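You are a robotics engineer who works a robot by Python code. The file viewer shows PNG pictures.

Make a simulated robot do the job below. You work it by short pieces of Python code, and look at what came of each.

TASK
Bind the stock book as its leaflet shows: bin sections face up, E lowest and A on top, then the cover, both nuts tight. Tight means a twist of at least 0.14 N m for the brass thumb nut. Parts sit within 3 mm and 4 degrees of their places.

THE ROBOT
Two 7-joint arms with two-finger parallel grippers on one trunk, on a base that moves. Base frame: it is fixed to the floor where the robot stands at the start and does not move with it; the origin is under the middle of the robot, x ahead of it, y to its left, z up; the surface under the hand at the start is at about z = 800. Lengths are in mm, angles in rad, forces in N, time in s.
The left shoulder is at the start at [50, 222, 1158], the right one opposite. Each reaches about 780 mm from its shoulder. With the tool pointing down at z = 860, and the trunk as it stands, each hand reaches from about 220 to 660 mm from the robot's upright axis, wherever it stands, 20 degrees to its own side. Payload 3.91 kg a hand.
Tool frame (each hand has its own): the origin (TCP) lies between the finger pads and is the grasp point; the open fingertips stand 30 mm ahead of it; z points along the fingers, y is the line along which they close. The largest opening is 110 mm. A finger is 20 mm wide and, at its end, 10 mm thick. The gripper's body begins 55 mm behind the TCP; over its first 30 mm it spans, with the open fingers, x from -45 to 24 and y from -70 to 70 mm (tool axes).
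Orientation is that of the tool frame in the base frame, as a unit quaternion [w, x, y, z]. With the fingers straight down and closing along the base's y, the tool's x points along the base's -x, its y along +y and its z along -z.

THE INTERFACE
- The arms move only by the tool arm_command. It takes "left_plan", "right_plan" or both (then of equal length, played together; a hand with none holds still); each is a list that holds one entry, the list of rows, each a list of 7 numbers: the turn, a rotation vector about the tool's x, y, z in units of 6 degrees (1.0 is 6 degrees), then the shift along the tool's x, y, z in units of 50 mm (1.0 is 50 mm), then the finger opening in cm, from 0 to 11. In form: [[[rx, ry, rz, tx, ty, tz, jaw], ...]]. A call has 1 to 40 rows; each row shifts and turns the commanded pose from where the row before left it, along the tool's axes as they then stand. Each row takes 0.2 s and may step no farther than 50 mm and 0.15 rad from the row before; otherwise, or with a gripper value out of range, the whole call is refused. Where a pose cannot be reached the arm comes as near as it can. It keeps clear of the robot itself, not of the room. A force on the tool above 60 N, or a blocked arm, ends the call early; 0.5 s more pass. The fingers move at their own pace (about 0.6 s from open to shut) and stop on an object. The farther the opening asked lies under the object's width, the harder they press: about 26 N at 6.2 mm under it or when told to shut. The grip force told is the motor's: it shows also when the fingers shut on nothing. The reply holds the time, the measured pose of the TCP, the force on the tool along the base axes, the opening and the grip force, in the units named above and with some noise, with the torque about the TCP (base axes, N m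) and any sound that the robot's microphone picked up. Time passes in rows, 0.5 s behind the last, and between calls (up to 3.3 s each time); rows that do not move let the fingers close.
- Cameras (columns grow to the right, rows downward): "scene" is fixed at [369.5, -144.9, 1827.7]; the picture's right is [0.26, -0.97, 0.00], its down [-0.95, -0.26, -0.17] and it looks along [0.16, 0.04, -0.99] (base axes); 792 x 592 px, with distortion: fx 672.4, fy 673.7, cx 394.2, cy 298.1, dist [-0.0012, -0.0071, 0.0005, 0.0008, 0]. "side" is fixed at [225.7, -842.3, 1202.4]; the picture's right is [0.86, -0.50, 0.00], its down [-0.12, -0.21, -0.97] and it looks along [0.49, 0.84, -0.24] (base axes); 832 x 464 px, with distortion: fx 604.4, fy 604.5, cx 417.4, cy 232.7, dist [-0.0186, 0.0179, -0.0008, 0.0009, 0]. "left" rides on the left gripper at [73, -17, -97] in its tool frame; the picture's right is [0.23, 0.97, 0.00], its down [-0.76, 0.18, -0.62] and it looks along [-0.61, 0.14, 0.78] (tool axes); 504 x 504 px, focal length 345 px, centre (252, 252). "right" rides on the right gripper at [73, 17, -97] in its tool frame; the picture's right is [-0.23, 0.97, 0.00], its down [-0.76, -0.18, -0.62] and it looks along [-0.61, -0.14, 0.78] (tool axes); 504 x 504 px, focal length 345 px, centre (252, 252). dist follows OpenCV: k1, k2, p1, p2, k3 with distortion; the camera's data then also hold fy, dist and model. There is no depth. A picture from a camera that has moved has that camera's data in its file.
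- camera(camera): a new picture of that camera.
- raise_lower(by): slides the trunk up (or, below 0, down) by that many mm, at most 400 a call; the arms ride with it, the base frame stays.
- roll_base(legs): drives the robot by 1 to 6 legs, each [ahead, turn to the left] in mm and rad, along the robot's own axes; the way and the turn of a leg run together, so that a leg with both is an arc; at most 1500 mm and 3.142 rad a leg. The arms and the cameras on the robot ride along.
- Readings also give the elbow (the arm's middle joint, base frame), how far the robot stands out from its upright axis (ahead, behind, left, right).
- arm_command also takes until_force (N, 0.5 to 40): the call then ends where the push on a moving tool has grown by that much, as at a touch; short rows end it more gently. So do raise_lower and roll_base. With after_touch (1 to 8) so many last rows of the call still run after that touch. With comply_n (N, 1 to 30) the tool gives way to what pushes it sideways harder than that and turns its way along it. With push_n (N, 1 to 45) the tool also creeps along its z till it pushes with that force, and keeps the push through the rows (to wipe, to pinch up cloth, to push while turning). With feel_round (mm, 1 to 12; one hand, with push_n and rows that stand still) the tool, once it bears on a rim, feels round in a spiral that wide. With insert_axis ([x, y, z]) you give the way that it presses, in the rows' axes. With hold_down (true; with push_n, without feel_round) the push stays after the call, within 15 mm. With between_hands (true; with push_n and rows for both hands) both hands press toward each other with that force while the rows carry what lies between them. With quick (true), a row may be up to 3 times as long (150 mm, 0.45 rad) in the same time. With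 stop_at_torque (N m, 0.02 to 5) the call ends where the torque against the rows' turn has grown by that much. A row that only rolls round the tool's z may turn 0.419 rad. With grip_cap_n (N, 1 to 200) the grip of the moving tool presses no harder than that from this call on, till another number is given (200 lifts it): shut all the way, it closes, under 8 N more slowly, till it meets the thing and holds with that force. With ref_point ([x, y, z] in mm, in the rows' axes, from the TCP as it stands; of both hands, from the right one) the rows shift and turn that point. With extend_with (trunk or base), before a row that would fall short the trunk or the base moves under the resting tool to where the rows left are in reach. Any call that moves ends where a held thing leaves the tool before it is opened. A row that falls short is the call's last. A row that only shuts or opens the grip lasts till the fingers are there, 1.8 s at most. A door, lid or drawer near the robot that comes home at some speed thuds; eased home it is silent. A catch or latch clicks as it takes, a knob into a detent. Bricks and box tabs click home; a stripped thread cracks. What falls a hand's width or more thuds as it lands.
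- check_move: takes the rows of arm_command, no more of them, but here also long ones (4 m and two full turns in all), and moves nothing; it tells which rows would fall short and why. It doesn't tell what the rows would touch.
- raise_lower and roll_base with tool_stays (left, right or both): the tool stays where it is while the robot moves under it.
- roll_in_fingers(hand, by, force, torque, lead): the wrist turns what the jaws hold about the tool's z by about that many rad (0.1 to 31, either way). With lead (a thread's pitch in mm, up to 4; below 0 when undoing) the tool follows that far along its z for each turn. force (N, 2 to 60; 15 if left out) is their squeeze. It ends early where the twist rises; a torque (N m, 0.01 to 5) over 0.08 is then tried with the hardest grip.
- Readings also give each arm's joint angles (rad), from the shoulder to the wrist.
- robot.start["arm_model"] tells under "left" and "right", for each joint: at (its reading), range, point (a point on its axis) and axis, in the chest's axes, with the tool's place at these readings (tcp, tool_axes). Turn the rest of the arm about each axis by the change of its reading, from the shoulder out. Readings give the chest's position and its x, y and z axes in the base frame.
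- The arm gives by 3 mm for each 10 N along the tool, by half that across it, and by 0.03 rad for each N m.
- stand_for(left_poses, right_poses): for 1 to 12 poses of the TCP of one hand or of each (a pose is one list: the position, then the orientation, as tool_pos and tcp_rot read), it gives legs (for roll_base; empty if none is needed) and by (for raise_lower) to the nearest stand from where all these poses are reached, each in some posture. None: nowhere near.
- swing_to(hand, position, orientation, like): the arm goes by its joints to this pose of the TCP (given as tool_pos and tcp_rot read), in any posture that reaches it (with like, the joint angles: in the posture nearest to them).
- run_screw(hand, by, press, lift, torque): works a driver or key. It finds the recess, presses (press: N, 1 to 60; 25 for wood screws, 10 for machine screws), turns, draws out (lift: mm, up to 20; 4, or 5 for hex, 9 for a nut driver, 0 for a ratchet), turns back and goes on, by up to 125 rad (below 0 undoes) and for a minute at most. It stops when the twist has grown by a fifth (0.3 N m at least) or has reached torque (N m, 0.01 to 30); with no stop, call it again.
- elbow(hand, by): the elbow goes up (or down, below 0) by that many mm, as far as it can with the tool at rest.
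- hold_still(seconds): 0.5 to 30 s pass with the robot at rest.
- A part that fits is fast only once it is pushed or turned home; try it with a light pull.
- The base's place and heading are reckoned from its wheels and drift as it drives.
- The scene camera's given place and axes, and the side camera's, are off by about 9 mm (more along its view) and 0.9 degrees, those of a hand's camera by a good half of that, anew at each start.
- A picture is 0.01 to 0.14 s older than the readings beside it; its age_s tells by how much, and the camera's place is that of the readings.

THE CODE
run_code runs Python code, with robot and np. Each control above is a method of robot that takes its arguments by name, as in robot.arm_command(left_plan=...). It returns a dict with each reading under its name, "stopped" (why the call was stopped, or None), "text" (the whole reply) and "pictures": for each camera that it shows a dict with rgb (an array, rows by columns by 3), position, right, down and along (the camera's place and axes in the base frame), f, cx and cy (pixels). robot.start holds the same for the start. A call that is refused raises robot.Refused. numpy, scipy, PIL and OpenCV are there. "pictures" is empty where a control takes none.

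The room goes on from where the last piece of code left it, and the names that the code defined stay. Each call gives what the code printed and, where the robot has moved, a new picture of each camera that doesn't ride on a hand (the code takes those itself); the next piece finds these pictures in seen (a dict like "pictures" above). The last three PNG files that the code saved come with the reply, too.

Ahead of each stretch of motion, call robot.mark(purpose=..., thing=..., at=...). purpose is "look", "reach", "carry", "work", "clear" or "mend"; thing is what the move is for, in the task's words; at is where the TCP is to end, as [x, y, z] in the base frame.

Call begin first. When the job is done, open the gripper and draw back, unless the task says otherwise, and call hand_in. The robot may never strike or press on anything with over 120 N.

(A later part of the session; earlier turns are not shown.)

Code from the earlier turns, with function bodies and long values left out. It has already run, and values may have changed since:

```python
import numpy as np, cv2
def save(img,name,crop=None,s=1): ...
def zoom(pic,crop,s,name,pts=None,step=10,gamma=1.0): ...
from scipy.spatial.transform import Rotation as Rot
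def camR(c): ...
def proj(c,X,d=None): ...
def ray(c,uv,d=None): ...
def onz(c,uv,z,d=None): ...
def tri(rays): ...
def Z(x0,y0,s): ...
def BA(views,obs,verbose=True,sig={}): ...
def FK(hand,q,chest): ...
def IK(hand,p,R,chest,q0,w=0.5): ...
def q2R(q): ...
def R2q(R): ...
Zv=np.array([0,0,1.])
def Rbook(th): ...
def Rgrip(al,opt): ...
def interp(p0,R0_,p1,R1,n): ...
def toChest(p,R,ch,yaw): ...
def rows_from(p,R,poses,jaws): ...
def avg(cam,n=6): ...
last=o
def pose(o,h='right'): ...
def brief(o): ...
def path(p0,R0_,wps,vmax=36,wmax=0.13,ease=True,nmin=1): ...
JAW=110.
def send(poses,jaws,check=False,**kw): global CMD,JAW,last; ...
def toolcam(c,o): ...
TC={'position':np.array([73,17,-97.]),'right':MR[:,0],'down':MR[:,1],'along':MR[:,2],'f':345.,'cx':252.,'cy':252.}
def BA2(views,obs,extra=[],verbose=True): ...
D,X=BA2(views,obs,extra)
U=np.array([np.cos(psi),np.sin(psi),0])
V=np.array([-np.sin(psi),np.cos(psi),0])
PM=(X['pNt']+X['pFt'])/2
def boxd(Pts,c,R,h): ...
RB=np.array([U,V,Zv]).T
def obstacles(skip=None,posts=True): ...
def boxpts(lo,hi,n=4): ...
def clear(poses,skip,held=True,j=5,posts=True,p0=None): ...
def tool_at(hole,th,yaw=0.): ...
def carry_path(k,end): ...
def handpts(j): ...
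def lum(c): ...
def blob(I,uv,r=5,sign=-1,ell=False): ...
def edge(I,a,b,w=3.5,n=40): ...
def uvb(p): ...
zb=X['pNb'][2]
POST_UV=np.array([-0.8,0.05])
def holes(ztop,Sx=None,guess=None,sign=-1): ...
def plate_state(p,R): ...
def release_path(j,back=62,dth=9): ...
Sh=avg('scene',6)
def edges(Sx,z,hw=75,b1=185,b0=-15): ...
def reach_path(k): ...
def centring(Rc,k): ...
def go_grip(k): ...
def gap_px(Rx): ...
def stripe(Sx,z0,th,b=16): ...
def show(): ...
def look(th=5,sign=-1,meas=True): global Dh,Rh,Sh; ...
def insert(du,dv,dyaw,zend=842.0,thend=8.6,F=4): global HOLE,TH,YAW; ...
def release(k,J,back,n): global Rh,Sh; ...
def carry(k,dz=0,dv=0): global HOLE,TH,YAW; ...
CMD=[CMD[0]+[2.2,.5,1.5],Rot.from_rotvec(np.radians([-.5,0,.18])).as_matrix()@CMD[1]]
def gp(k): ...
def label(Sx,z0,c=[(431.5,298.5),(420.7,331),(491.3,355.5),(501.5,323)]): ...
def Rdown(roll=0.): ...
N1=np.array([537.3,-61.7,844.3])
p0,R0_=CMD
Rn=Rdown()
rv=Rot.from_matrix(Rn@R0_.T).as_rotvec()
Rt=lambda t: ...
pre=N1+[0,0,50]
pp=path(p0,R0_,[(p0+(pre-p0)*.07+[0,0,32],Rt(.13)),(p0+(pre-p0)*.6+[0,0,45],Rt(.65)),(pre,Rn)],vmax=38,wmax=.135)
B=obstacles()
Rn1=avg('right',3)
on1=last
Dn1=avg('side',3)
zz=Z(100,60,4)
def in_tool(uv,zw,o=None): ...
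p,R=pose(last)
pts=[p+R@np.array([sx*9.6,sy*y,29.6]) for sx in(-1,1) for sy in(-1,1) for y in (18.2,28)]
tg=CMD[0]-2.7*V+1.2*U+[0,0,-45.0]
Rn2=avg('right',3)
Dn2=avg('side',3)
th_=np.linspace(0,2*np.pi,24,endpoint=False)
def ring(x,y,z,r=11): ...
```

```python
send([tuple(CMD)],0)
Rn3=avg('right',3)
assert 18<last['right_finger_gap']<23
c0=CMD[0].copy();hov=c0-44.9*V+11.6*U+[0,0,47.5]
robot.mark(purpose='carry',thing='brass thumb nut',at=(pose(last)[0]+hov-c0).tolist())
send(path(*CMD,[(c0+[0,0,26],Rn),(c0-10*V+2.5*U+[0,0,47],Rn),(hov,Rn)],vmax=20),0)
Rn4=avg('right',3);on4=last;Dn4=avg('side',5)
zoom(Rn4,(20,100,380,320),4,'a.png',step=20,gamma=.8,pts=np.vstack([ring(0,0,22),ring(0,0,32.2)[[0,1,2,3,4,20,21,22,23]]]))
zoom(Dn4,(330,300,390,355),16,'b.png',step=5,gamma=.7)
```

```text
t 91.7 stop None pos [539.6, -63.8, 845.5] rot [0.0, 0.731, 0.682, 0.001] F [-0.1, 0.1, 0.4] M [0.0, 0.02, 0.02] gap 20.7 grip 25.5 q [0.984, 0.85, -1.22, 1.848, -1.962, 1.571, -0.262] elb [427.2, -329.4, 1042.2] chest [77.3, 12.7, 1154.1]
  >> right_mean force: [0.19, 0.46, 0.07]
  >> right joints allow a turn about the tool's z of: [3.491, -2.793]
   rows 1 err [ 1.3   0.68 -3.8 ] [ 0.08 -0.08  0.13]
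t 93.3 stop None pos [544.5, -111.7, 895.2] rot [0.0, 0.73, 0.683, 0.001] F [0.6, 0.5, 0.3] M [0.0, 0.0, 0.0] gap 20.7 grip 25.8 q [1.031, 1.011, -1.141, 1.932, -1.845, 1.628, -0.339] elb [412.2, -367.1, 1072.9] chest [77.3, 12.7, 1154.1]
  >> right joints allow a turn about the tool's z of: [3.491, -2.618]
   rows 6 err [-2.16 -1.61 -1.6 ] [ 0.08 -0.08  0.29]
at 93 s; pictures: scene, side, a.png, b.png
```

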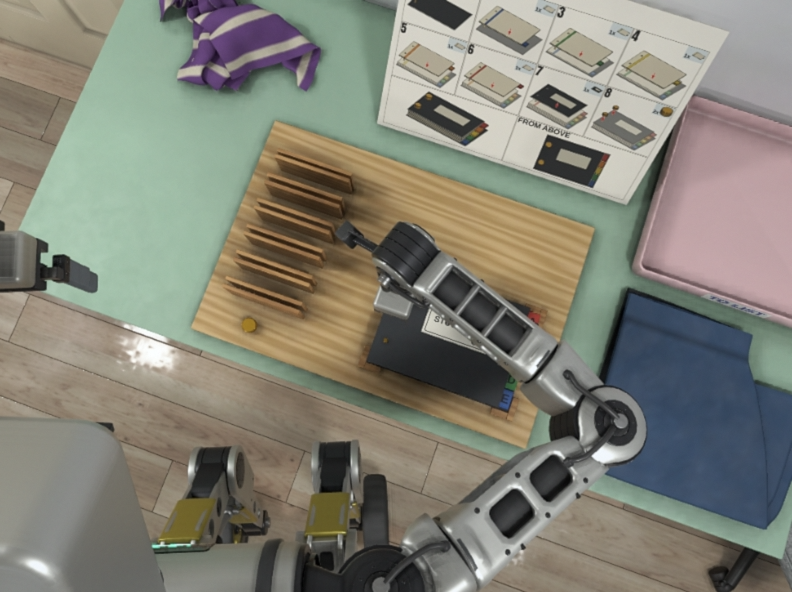

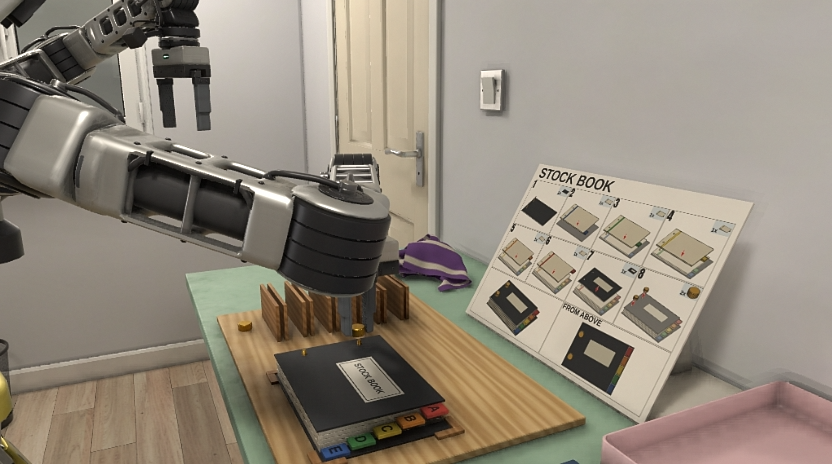

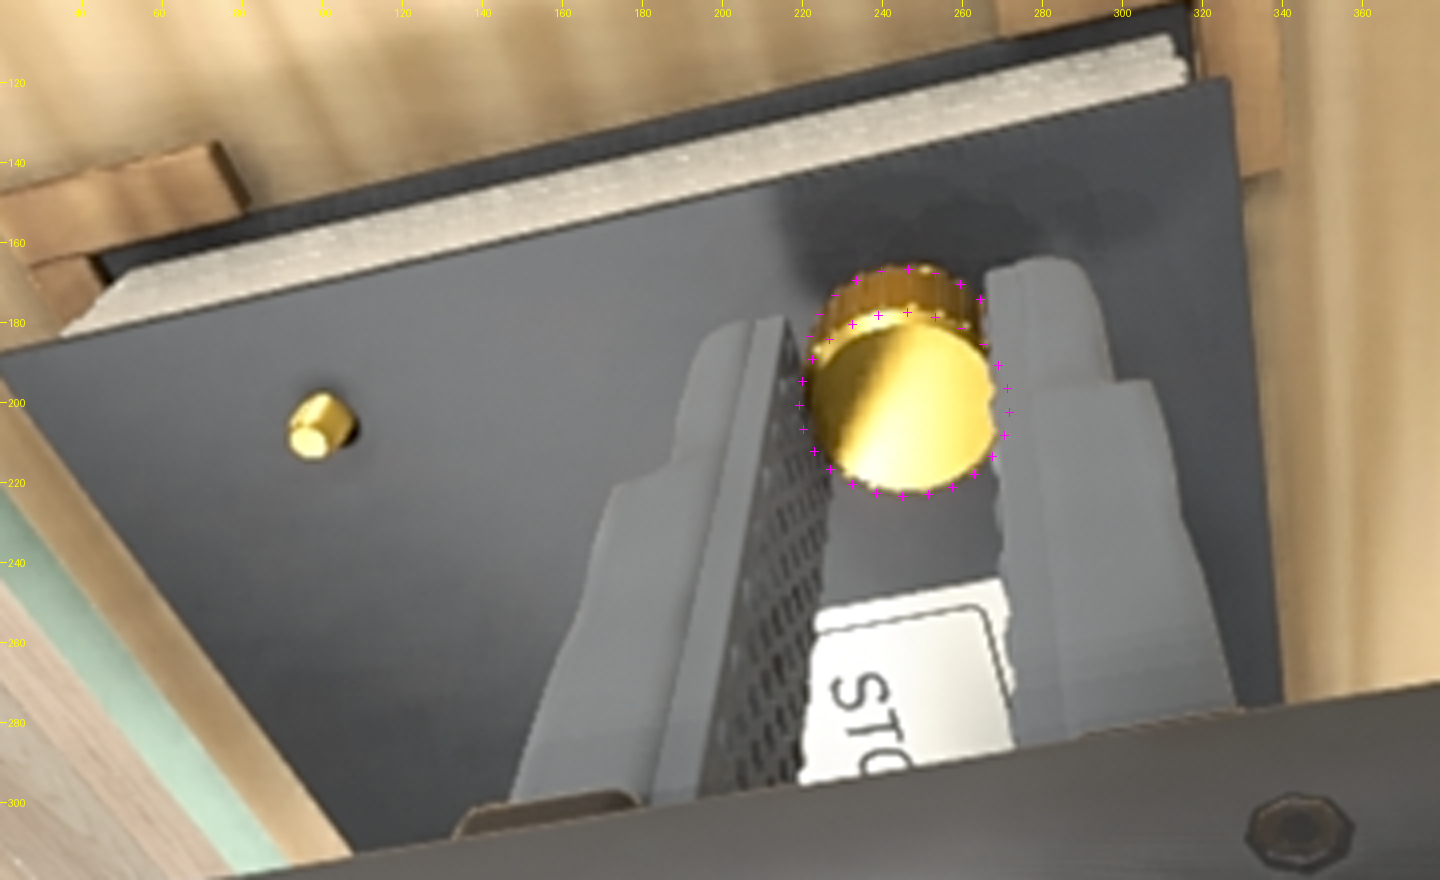

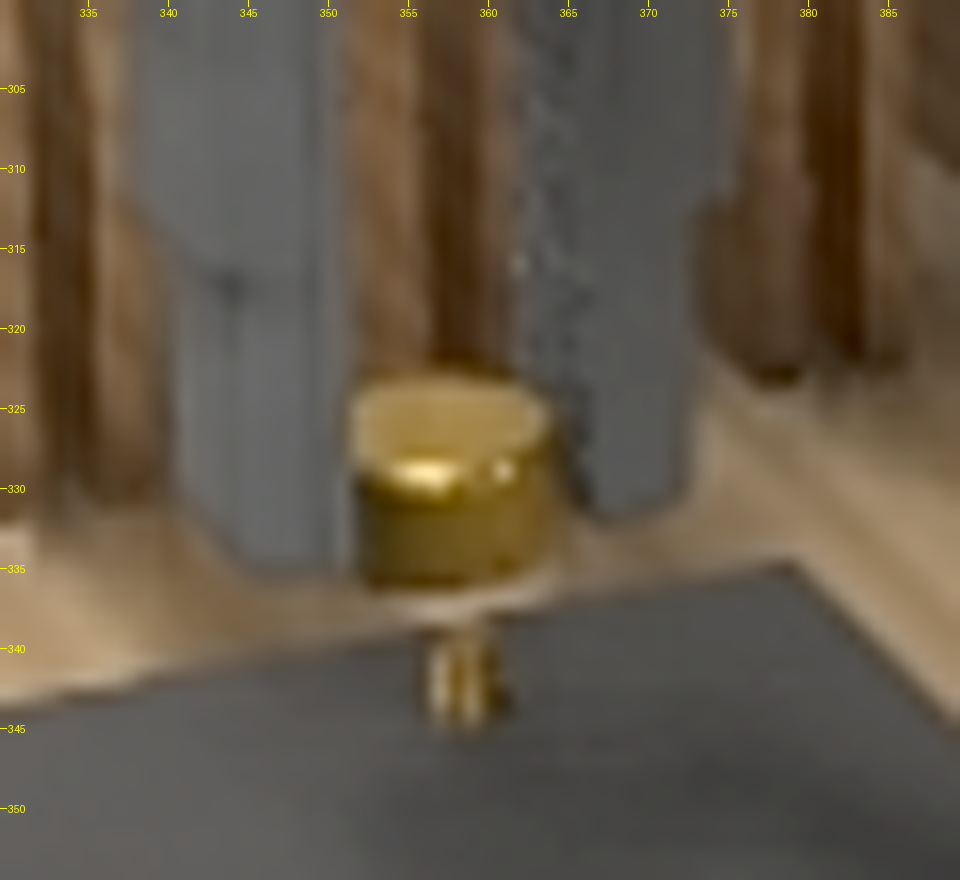

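```python
z4=Z(20,100,4);p,R=pose(last)
for dzz in (1.5,2.5,3.5):
    a=in_tool(z4(310,441),849+dzz)[0];print(dzz,'near post',a,'-> far',a+R.T@(80*U))
    c1=in_tool(z4(1228,78),841.2+dzz)[0];c2=in_tool(z4(0,353),841.2+dzz)[0];c3=in_tool(z4(1283,700),841.2+dzz)[0];print('   cover corner',c1,'spine',c2,'side',c3)
    b1=in_tool(z4(1190,4),813.2+dzz)[0];b2=in_tool(z4(90,257),813.2+dzz)[0];print('   base',b1,b2,np.linalg.norm(b1-b2))
print('earlier: post',in_tool(zz(772,788),851.5,on1)[0],'cover corner',in_tool(zz(1036,602),843.7,on1)[0],'base',in_tool(zz(997,496),815.7,on1)[0])
zs=Z(330,300,16);print('nut top (side)',zs(445,423),proj(Dn4,X['pFt']+np.array([[0,0,0],[0,0,18],[0,0,22]]),D['side']))
```

```text
1.5 near post [ -0.38 -77.27  44.59] -> far [-0.79  2.73 44.7 ]
   cover corner [15.77 40.29 52.58] spine [  16.45 -114.08   52.37] side [-79.34  39.78  52.44]
   base [16.25 40.23 80.58] [  17.25 -115.82   80.37] 156.05476446909202
2.5 near post [  0.09 -76.62  43.6 ] -> far [-0.31  3.38 43.7 ]
   cover corner [16.12 40.16 51.58] spine [  16.8  -113.23   51.37] side [-78.39  39.65  51.44]
   base [16.54 40.12 79.58] [  17.53 -115.09   79.37] 155.21111939270506
3.5 near post [  0.57 -75.98  42.6 ] -> far [ 0.16  4.02 42.71]
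   cover corner [16.47 40.02 50.58] spine [  17.14 -112.38   50.37] side [-77.43  39.51  50.44]
   base [16.84 40.   78.58] [  17.82 -114.36   78.37] 154.36747431631804
earlier: post [-47.67  13.99  38.99] cover corner [-31.39  51.17  46.82] base [-31.11  52.33  74.82]
nut top (side) (357.3125, 325.9375) [[358.82 339.56]
 [358.48 327.71]
 [358.41 325.06]]
at 93 s; pictures: none, as the robot has not moved
```

```python
def cover_ref(Rx,zc=843.4,guess=None):
    """spine edge and side edge of the cover in the tool frame"""
    I=Rx['rgbf'][...,0];p,R=pose(last);out={}
    def px(a,b): return proj(TC,R.T@(np.r_[(guess+a*U-b*V)[:2],zc]-p),D['right'])[0]
    return px
send(path(*CMD,[(CMD[0]+2.3*U-0.3*V+[0,0,-8],Rn)],nmin=2),0)
Rn5=avg('right',3);on5=last;Dn5=avg('side',5)
zoom(Rn5,(20,100,380,320),4,'a.png',step=20,gamma=.8)
zoom(Dn5,(330,300,390,355),16,'b.png',step=5,gamma=.7)
```

```text
t 94.0 stop None pos [548.9, -110.2, 886.3] rot [0.0, 0.73, 0.683, 0.0] F [0.0, 0.4, -0.2] M [0.02, 0.02, 0.04] gap 20.7 grip 26.1 q [1.019, 1.004, -1.15, 1.913, -1.859, 1.614, -0.349] elb [412.7, -367.0, 1069.8] chest [77.3, 12.7, 1154.1]
  >> right joints allow a turn about the tool's z of: [3.491, -2.618]
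   rows 2 err [-0.04  0.36 -2.5 ] [0.   0.   0.29]
at 94 s; pictures: scene, side, a.png, b.png
```

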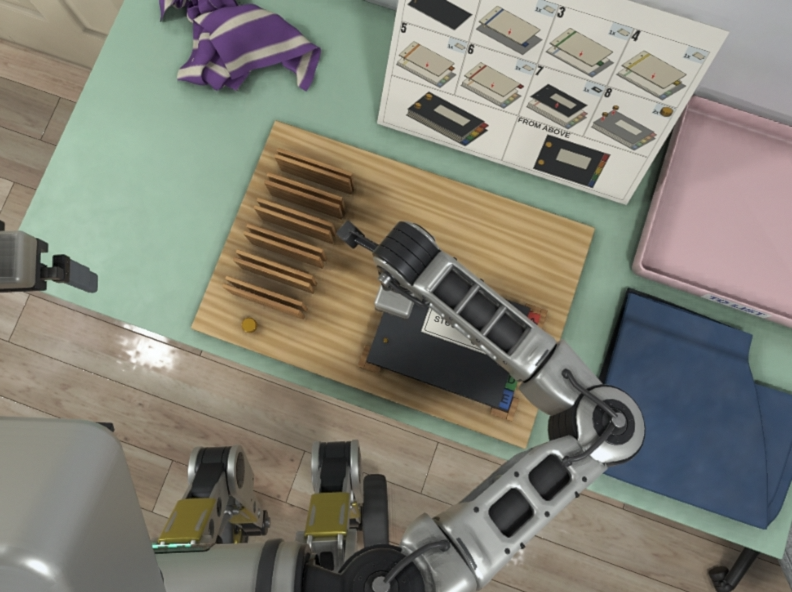

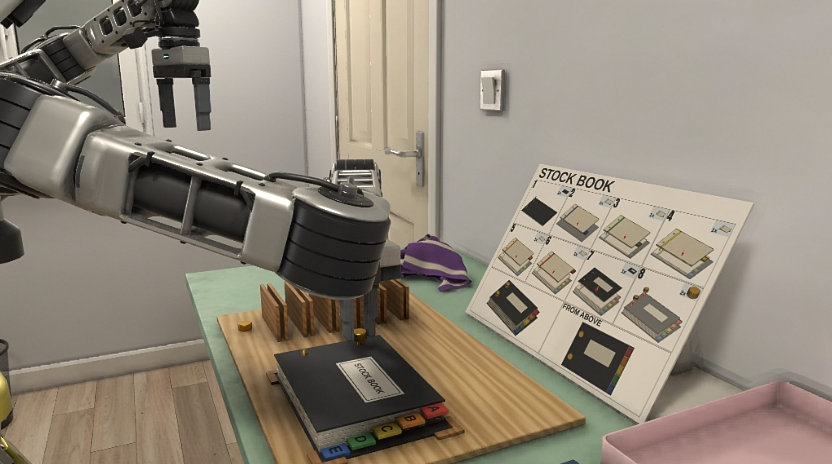

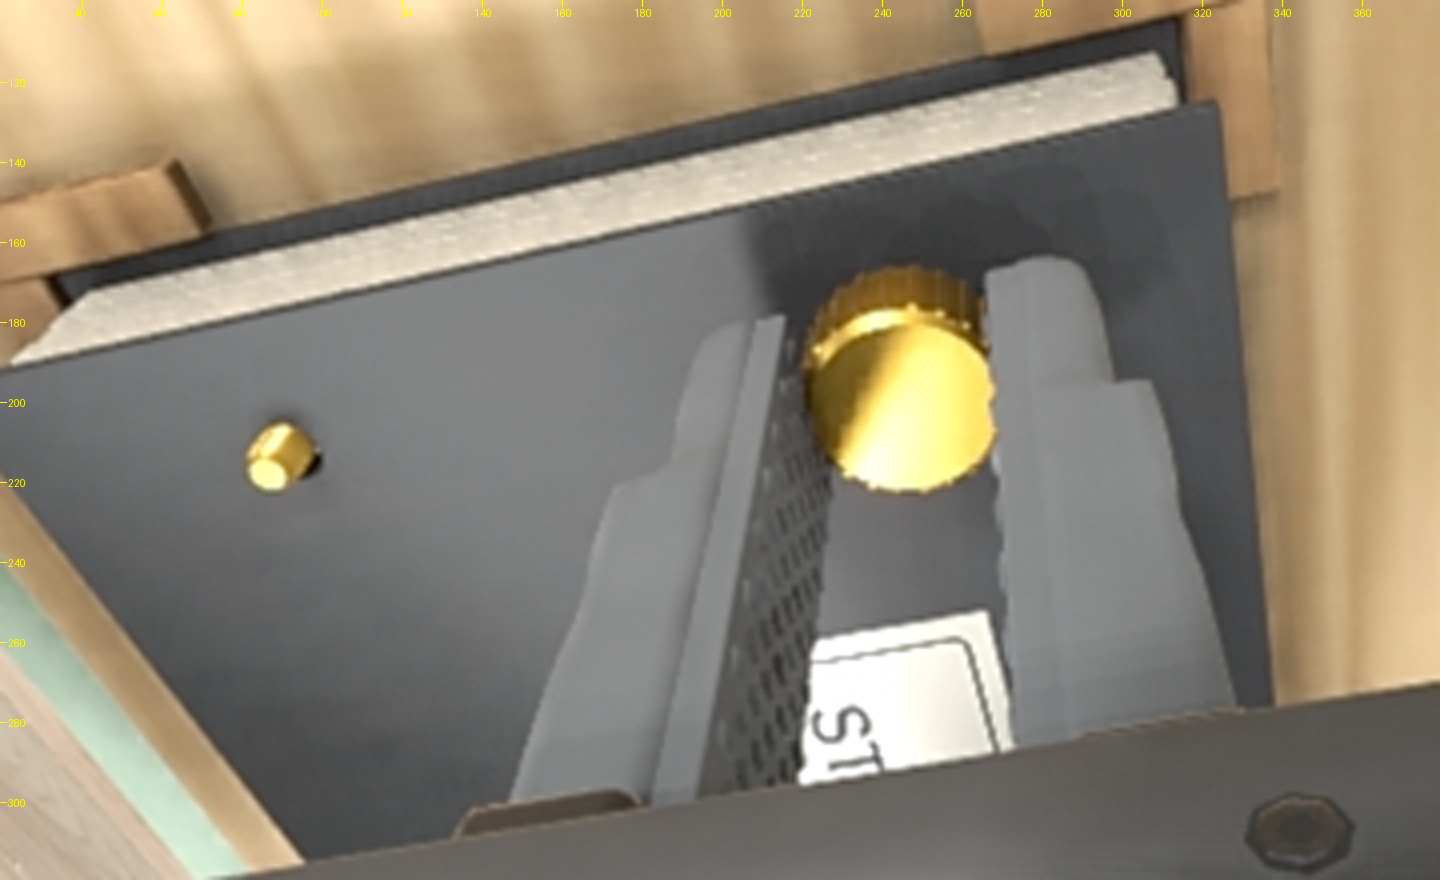

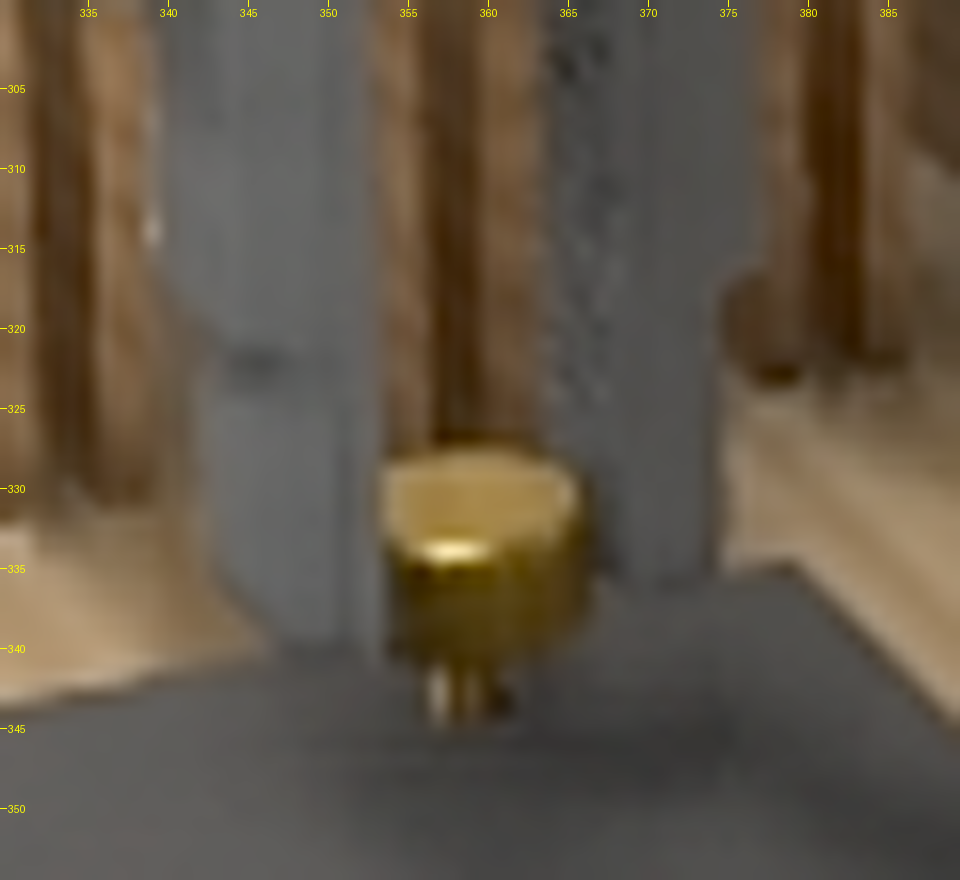

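```python
p,R=pose(last)
for dzz in (1.,2.):
    a=in_tool(z4(268,474),849+dzz)[0];c1=in_tool(z4(1218,100),841.2+dzz)[0];b1=in_tool(z4(1180,20),813.2+dzz)[0];b2=in_tool(z4(48,275),813.2+dzz)[0]
    print(dzz,a+R.T@(79.8*U),c1+[-16.3,-37.2,-7.8],b1+[-16.6,-38.3,-35.8],np.linalg.norm(b1-b2))
```

```text
1.0 [ 0.08  0.66 36.3 ] [ 0.38  0.7  36.3 ] [ 0.57 -0.43 36.3 ] 154.81655467532053
2.0 [ 0.58  1.36 35.3 ] [ 0.75  0.57 35.3 ] [ 0.88 -0.53 35.3 ] 153.93914608800313
at 94 s; pictures: none, as the robot has not moved
```

```python
c0=CMD[0].copy()
send([(c0+[0,0,-d],Rn) for d in (3,5,7,9)],0,until_force=4)
Rn6=avg('right',3);on6=last;Dn6=avg('side',5)
zoom(Rn6,(20,100,380,320),4,'a.png',step=20,gamma=.8)
zoom(Dn6,(330,300,390,355),16,'b.png',step=5,gamma=.7)
```

```text
t 95.5 stop stopped in row 4 (right hand): the force on the tool changed by as much as was asked; the commanded pose now lies on the row's line, as far along as the tool got pos [547.1, -110.8, 881.2] rot [0.001, 0.73, 0.683, 0.0] F [-1.0, -0.6, 0.4] M [0.02, 0.03, -0.03] gap 20.7 grip 26.2 q [1.011, 1.0, -1.155, 1.908, -1.869, 1.6, -0.351] elb [415.3, -367.0, 1069.3] chest [77.3, 12.7, 1154.1]
  >> right joints allow a turn about the tool's z of: [3.491, -2.618]
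  >> stopped in row 4 (right hand): the force on the tool changed by as much as was asked; the commanded pose now lies on the row's line, as far along as the tool got
   rows 4 err [-1.84 -0.24  1.4 ] [-0.08 -0.08  0.29]
at 95 s; pictures: scene, side, a.png, b.png
```

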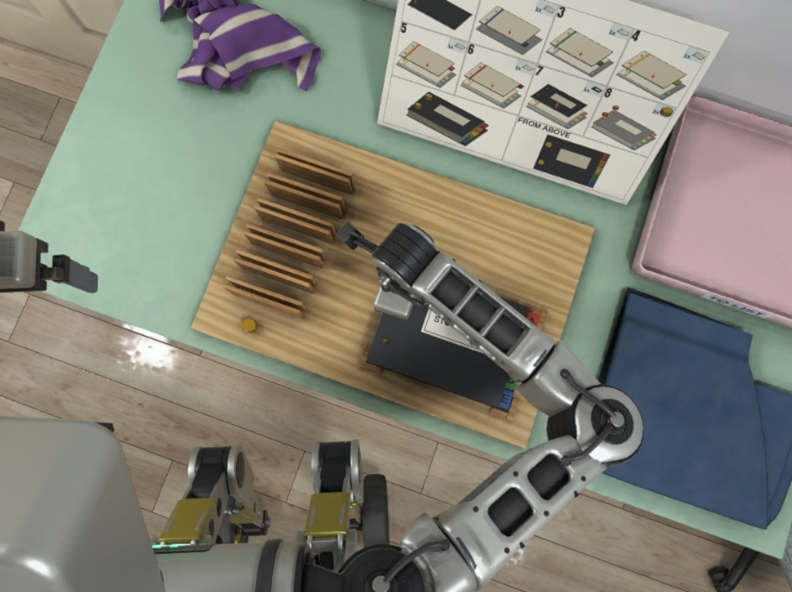

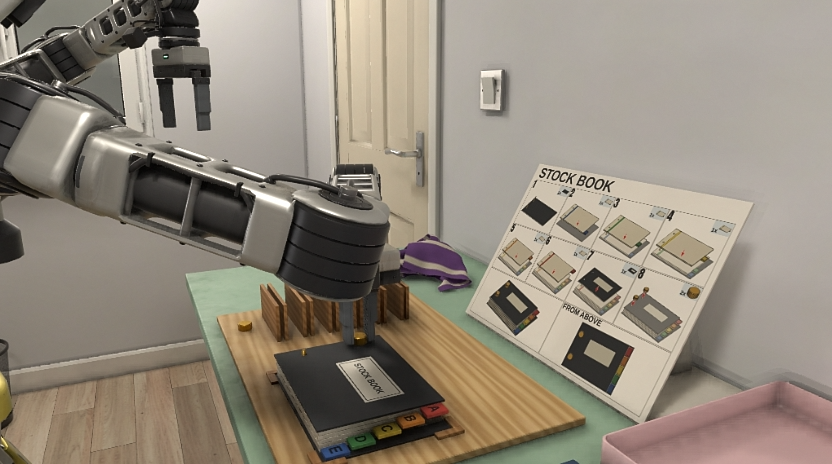

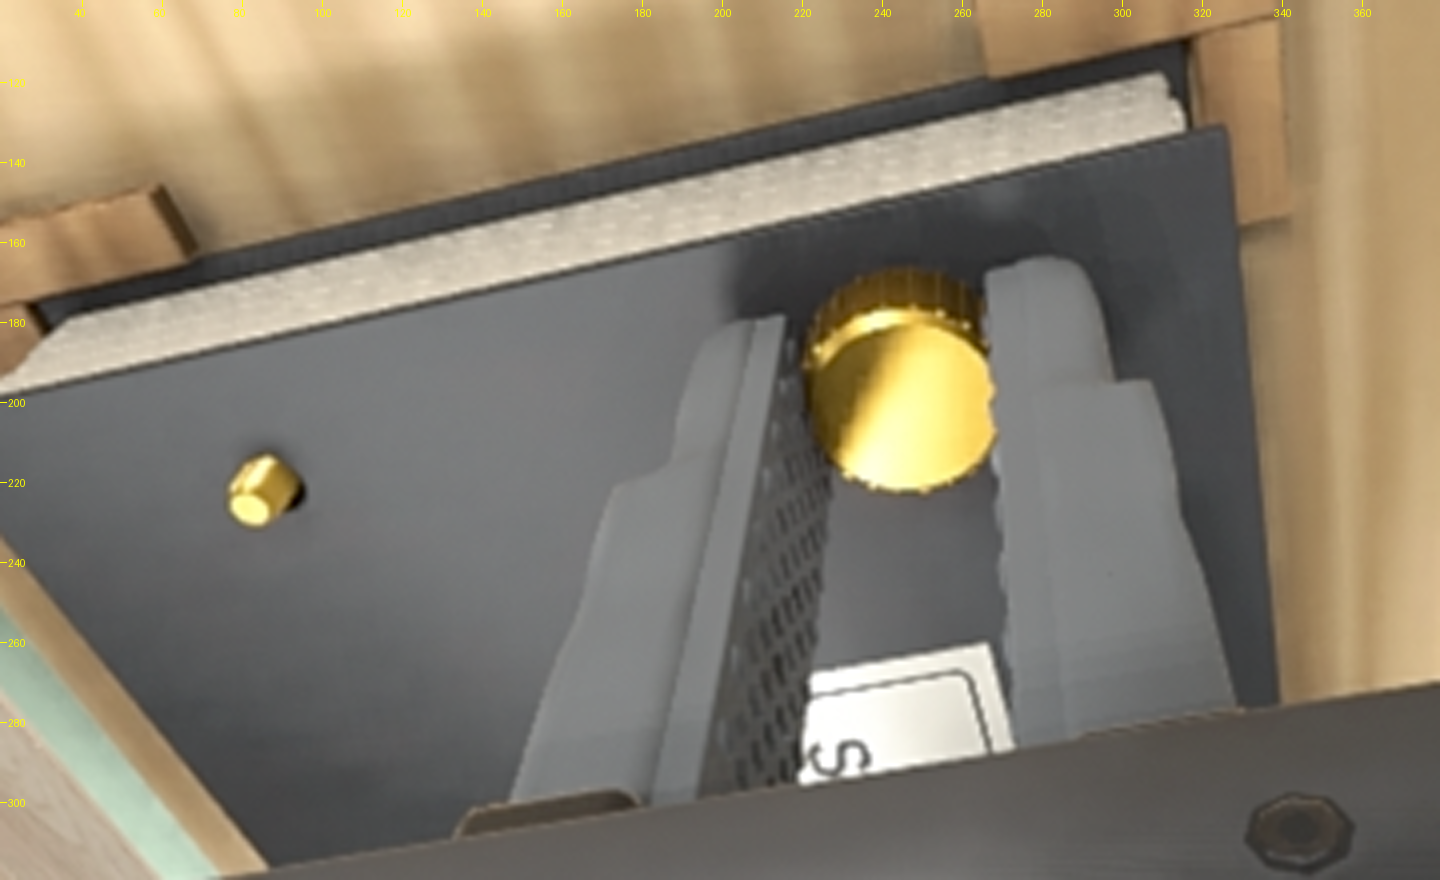

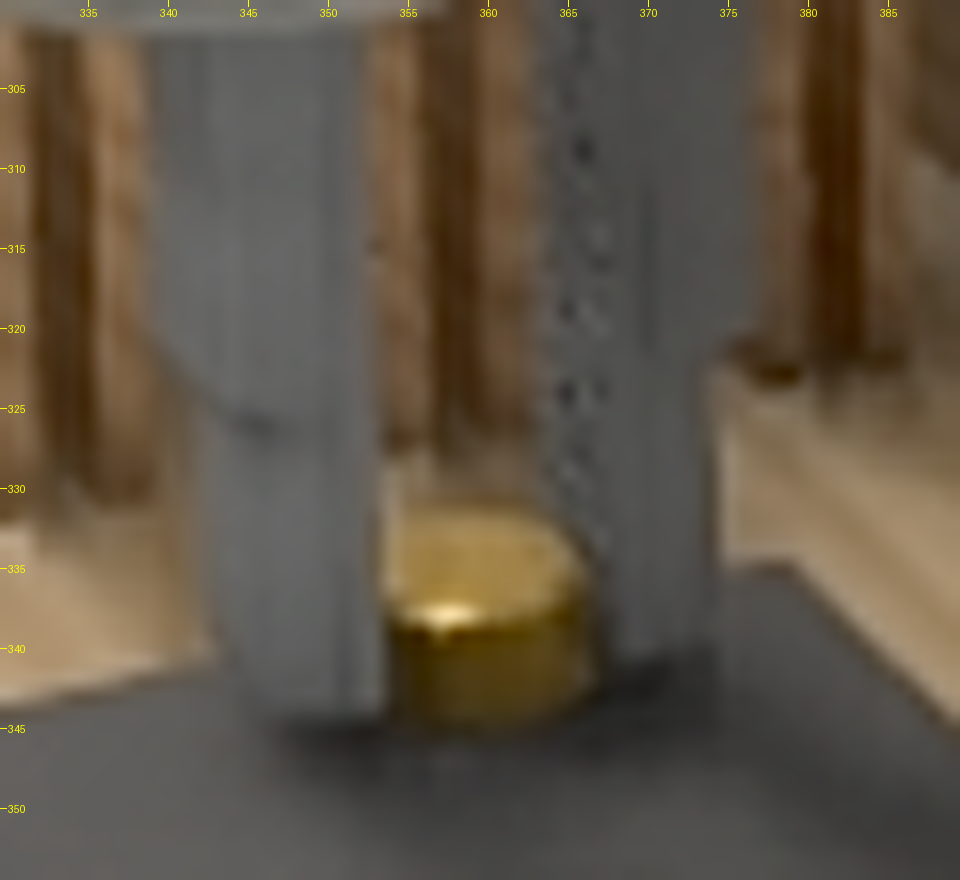

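```python
def resync():
    global CMD
    CMD=list(pose(last))
def turn(rad,n,push=4,tq=0.15):
    global last
    kw=dict(stop_at_torque=tq)
    if push: kw['push_n']=push
    last=robot.arm_command(right_plan=[[[0,0,float(rad/n/np.radians(6)),0,0,0,0]]*n],**kw);brief(last);resync()
robot.mark(purpose='work',thing='brass thumb nut',at=(pose(last)[0]-[0,0,5]).tolist())
turn(3.14,9)
Rn7=avg('right',3);Dn7=avg('side',5)
zoom(Rn7,(120,100,380,320),4,'a.png',step=20,gamma=.8,pts=np.vstack([ring(0,0,22),ring(0,0,32.2)[[0,1,2,3,4,20,21,22,23]]]))
zoom(Dn7,(330,300,390,355),16,'b.png',step=5,gamma=.7)
```

```text
t 97.8 stop None pos [547.2, -110.8, 880.7] rot [-0.001, -0.68, 0.733, 0.0] F [-1.0, -0.5, 4.1] M [0.0, 0.1, 0.03] gap 20.7 grip 26.1 q [0.785, 0.916, -0.859, 1.904, -1.983, 1.749, 2.742] elb [399.9, -354.3, 1028.1] chest [77.0, 12.8, 1154.1]
  >> right joints allow a turn about the tool's z of: [0.349, -5.76]
at 98 s; pictures: scene, side, a.png, b.png
```

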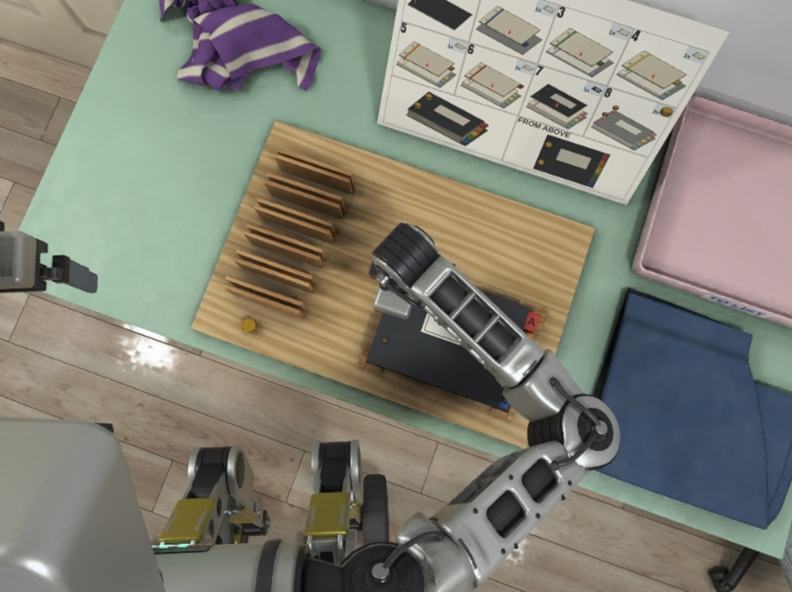

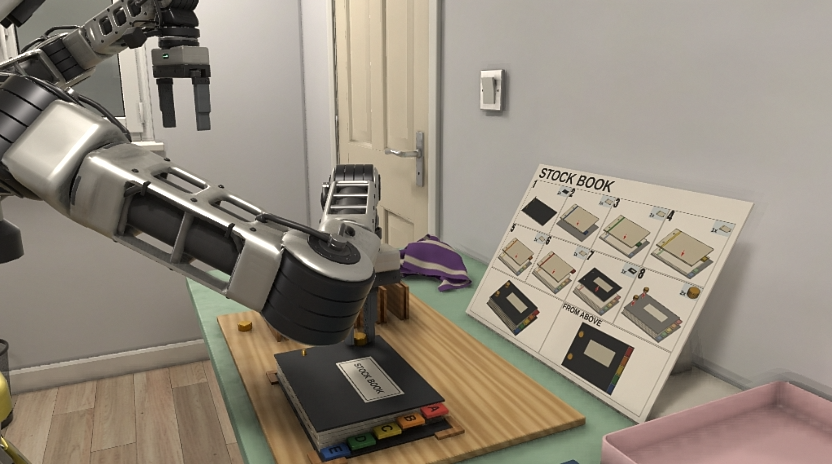

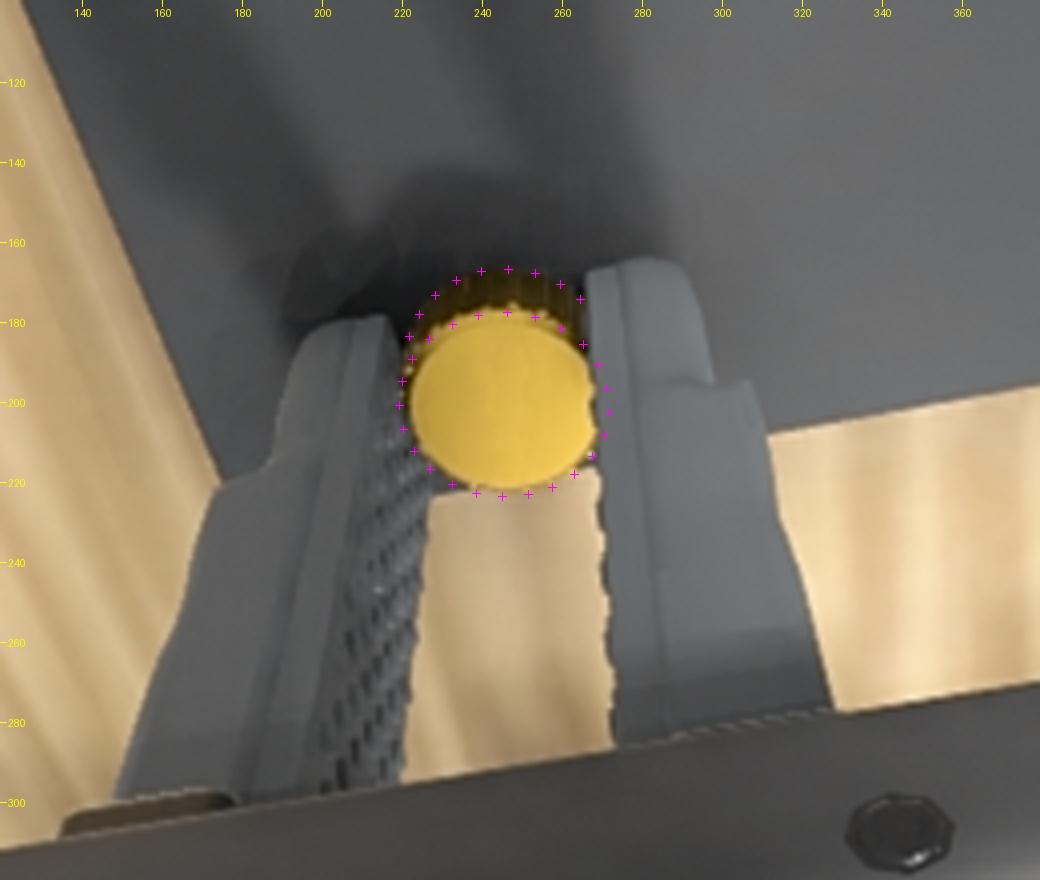

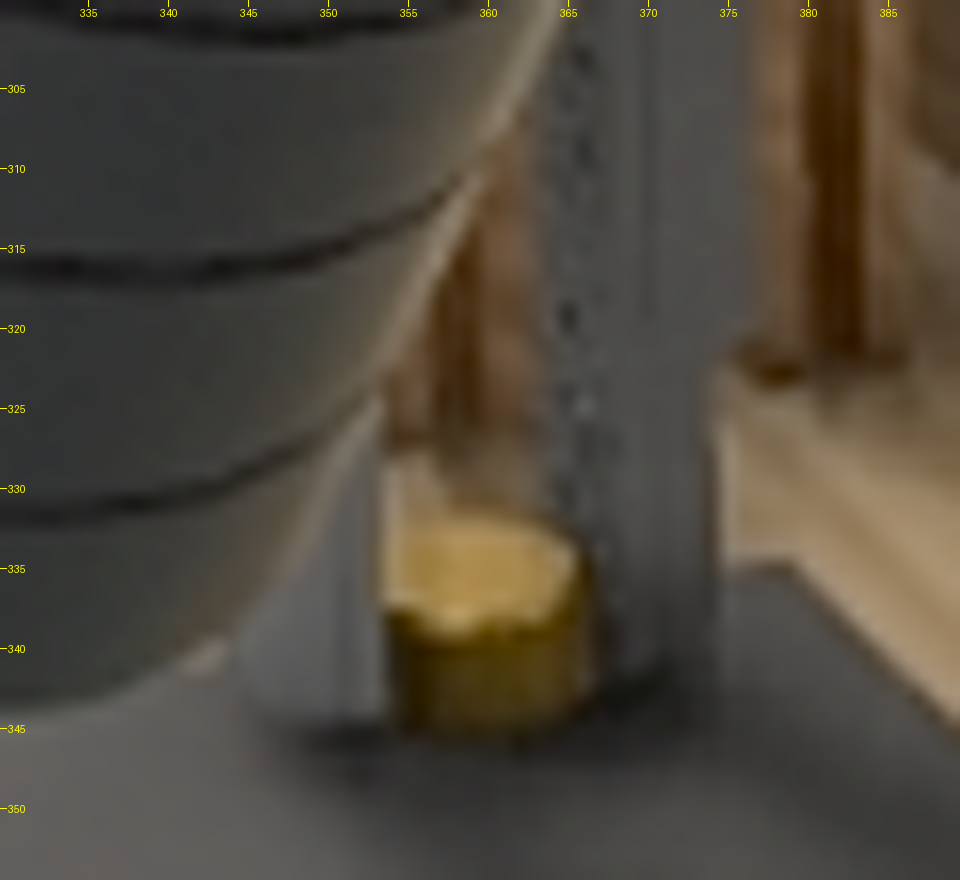

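```python
def roll(by,tq=0.2,lead=0.8):
    global last,JAW,Rn8,Dn8
    last=robot.roll_in_fingers(hand='right',by=by,force=15,torque=tq,lead=lead);brief(last);resync();JAW=last['right_finger_gap']
    Rn8=avg('right',3);Dn8=avg('side',5)
    zoom(Rn8,(120,100,380,320),4,'a.png',step=20,gamma=.8,pts=np.vstack([ring(0,0,22),ring(0,0,32.2)[[0,1,2,3,4,20,21,22,23]]]))
    zoom(Dn8,(280,310,390,370),10,'b.png',step=5,gamma=.7)
roll(12.5)
```

```text
t 140.3 stop None pos [548.2, -111.0, 877.1] rot [0.002, -0.701, 0.713, 0.001] F [-0.2, -0.2, 0.5] M [0.0, 0.02, -0.04] gap 32.3 grip 0.0 q [0.714, 0.883, -0.768, 1.906, -2.028, 1.785, 2.656] elb [396.0, -351.4, 1010.9] chest [77.3, 12.7, 1154.1]
  >> right_mean force: [0.01, -0.07, -0.13]
  >> fingers rolled: 12.497
  >> strokes: 5
at 140 s; pictures: scene, side, a.png, b.png
```

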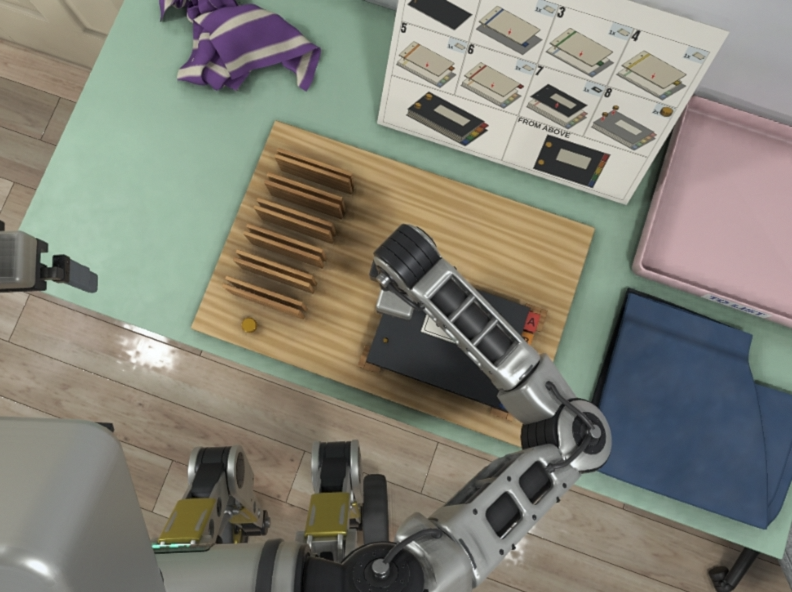

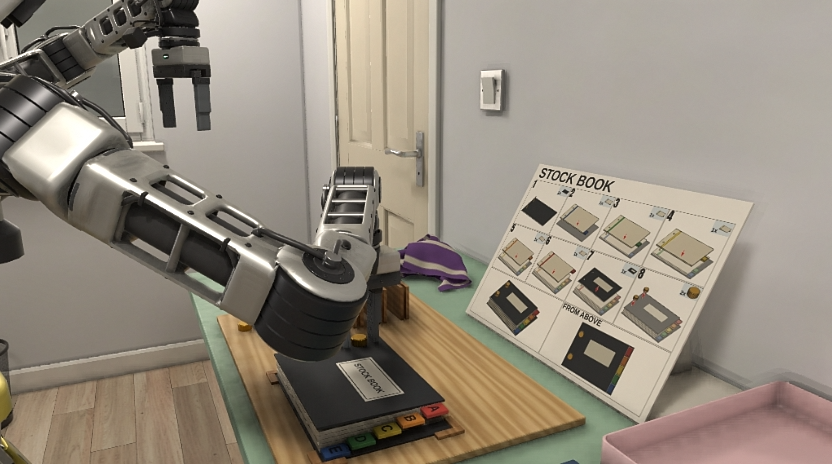

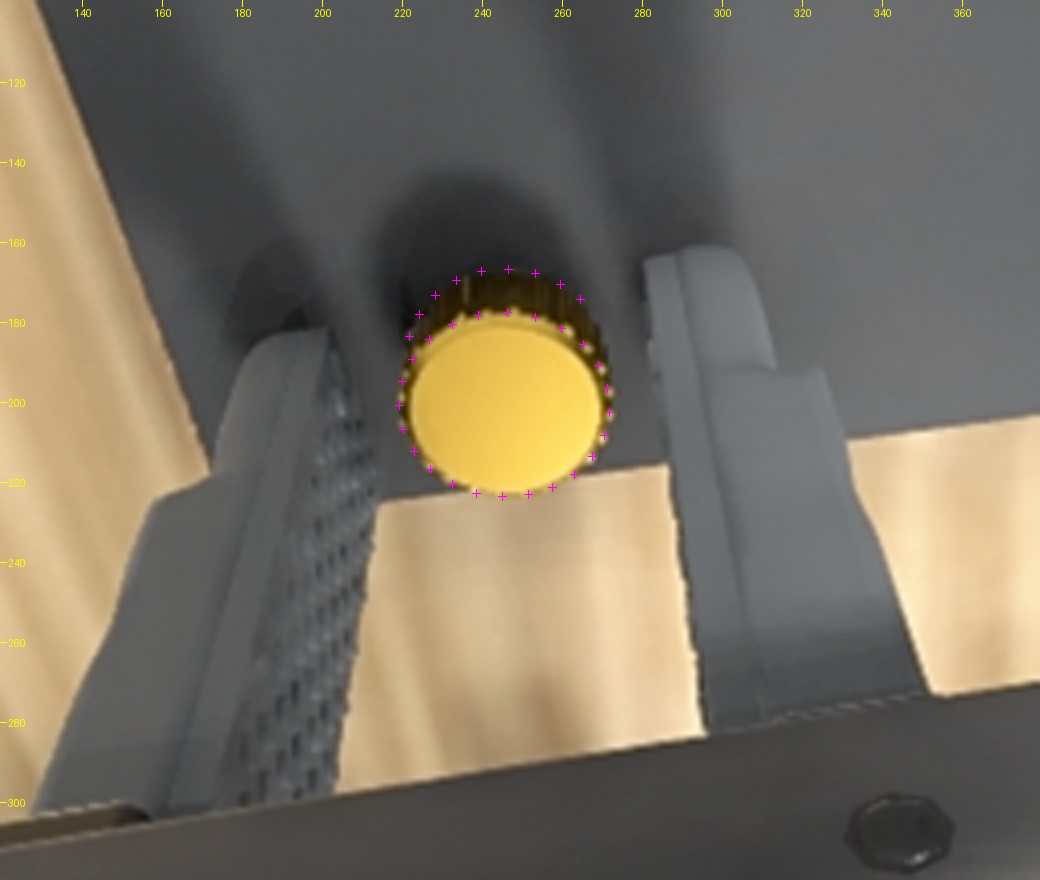

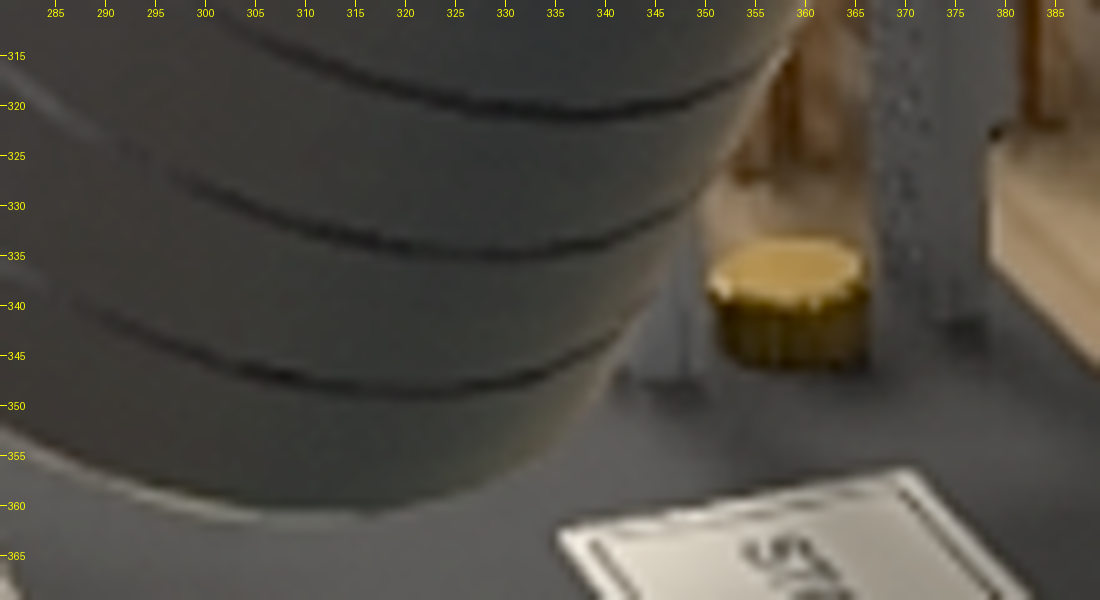

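```python
roll(31)
```

```text
t 187.5 stop the twist at the wrist rose to the torque asked for pos [546.8, -109.9, 874.2] rot [-0.004, 0.831, 0.556, -0.001] F [0.0, -0.4, -0.4] M [-0.03, -0.02, -0.01] gap 32.8 grip 0.0 q [0.899, 0.967, -1.028, 1.895, -1.918, 1.649, -0.058] elb [405.7, -362.4, 1049.2] chest [77.3, 12.7, 1154.1]
  >> right_mean force: [0.04, -0.07, -0.03]
  >> fingers rolled: 9.495
  >> strokes: 6
  >> stopped: the twist at the wrist rose to the torque asked for
at 188 s; pictures: scene, side, a.png, b.png
```

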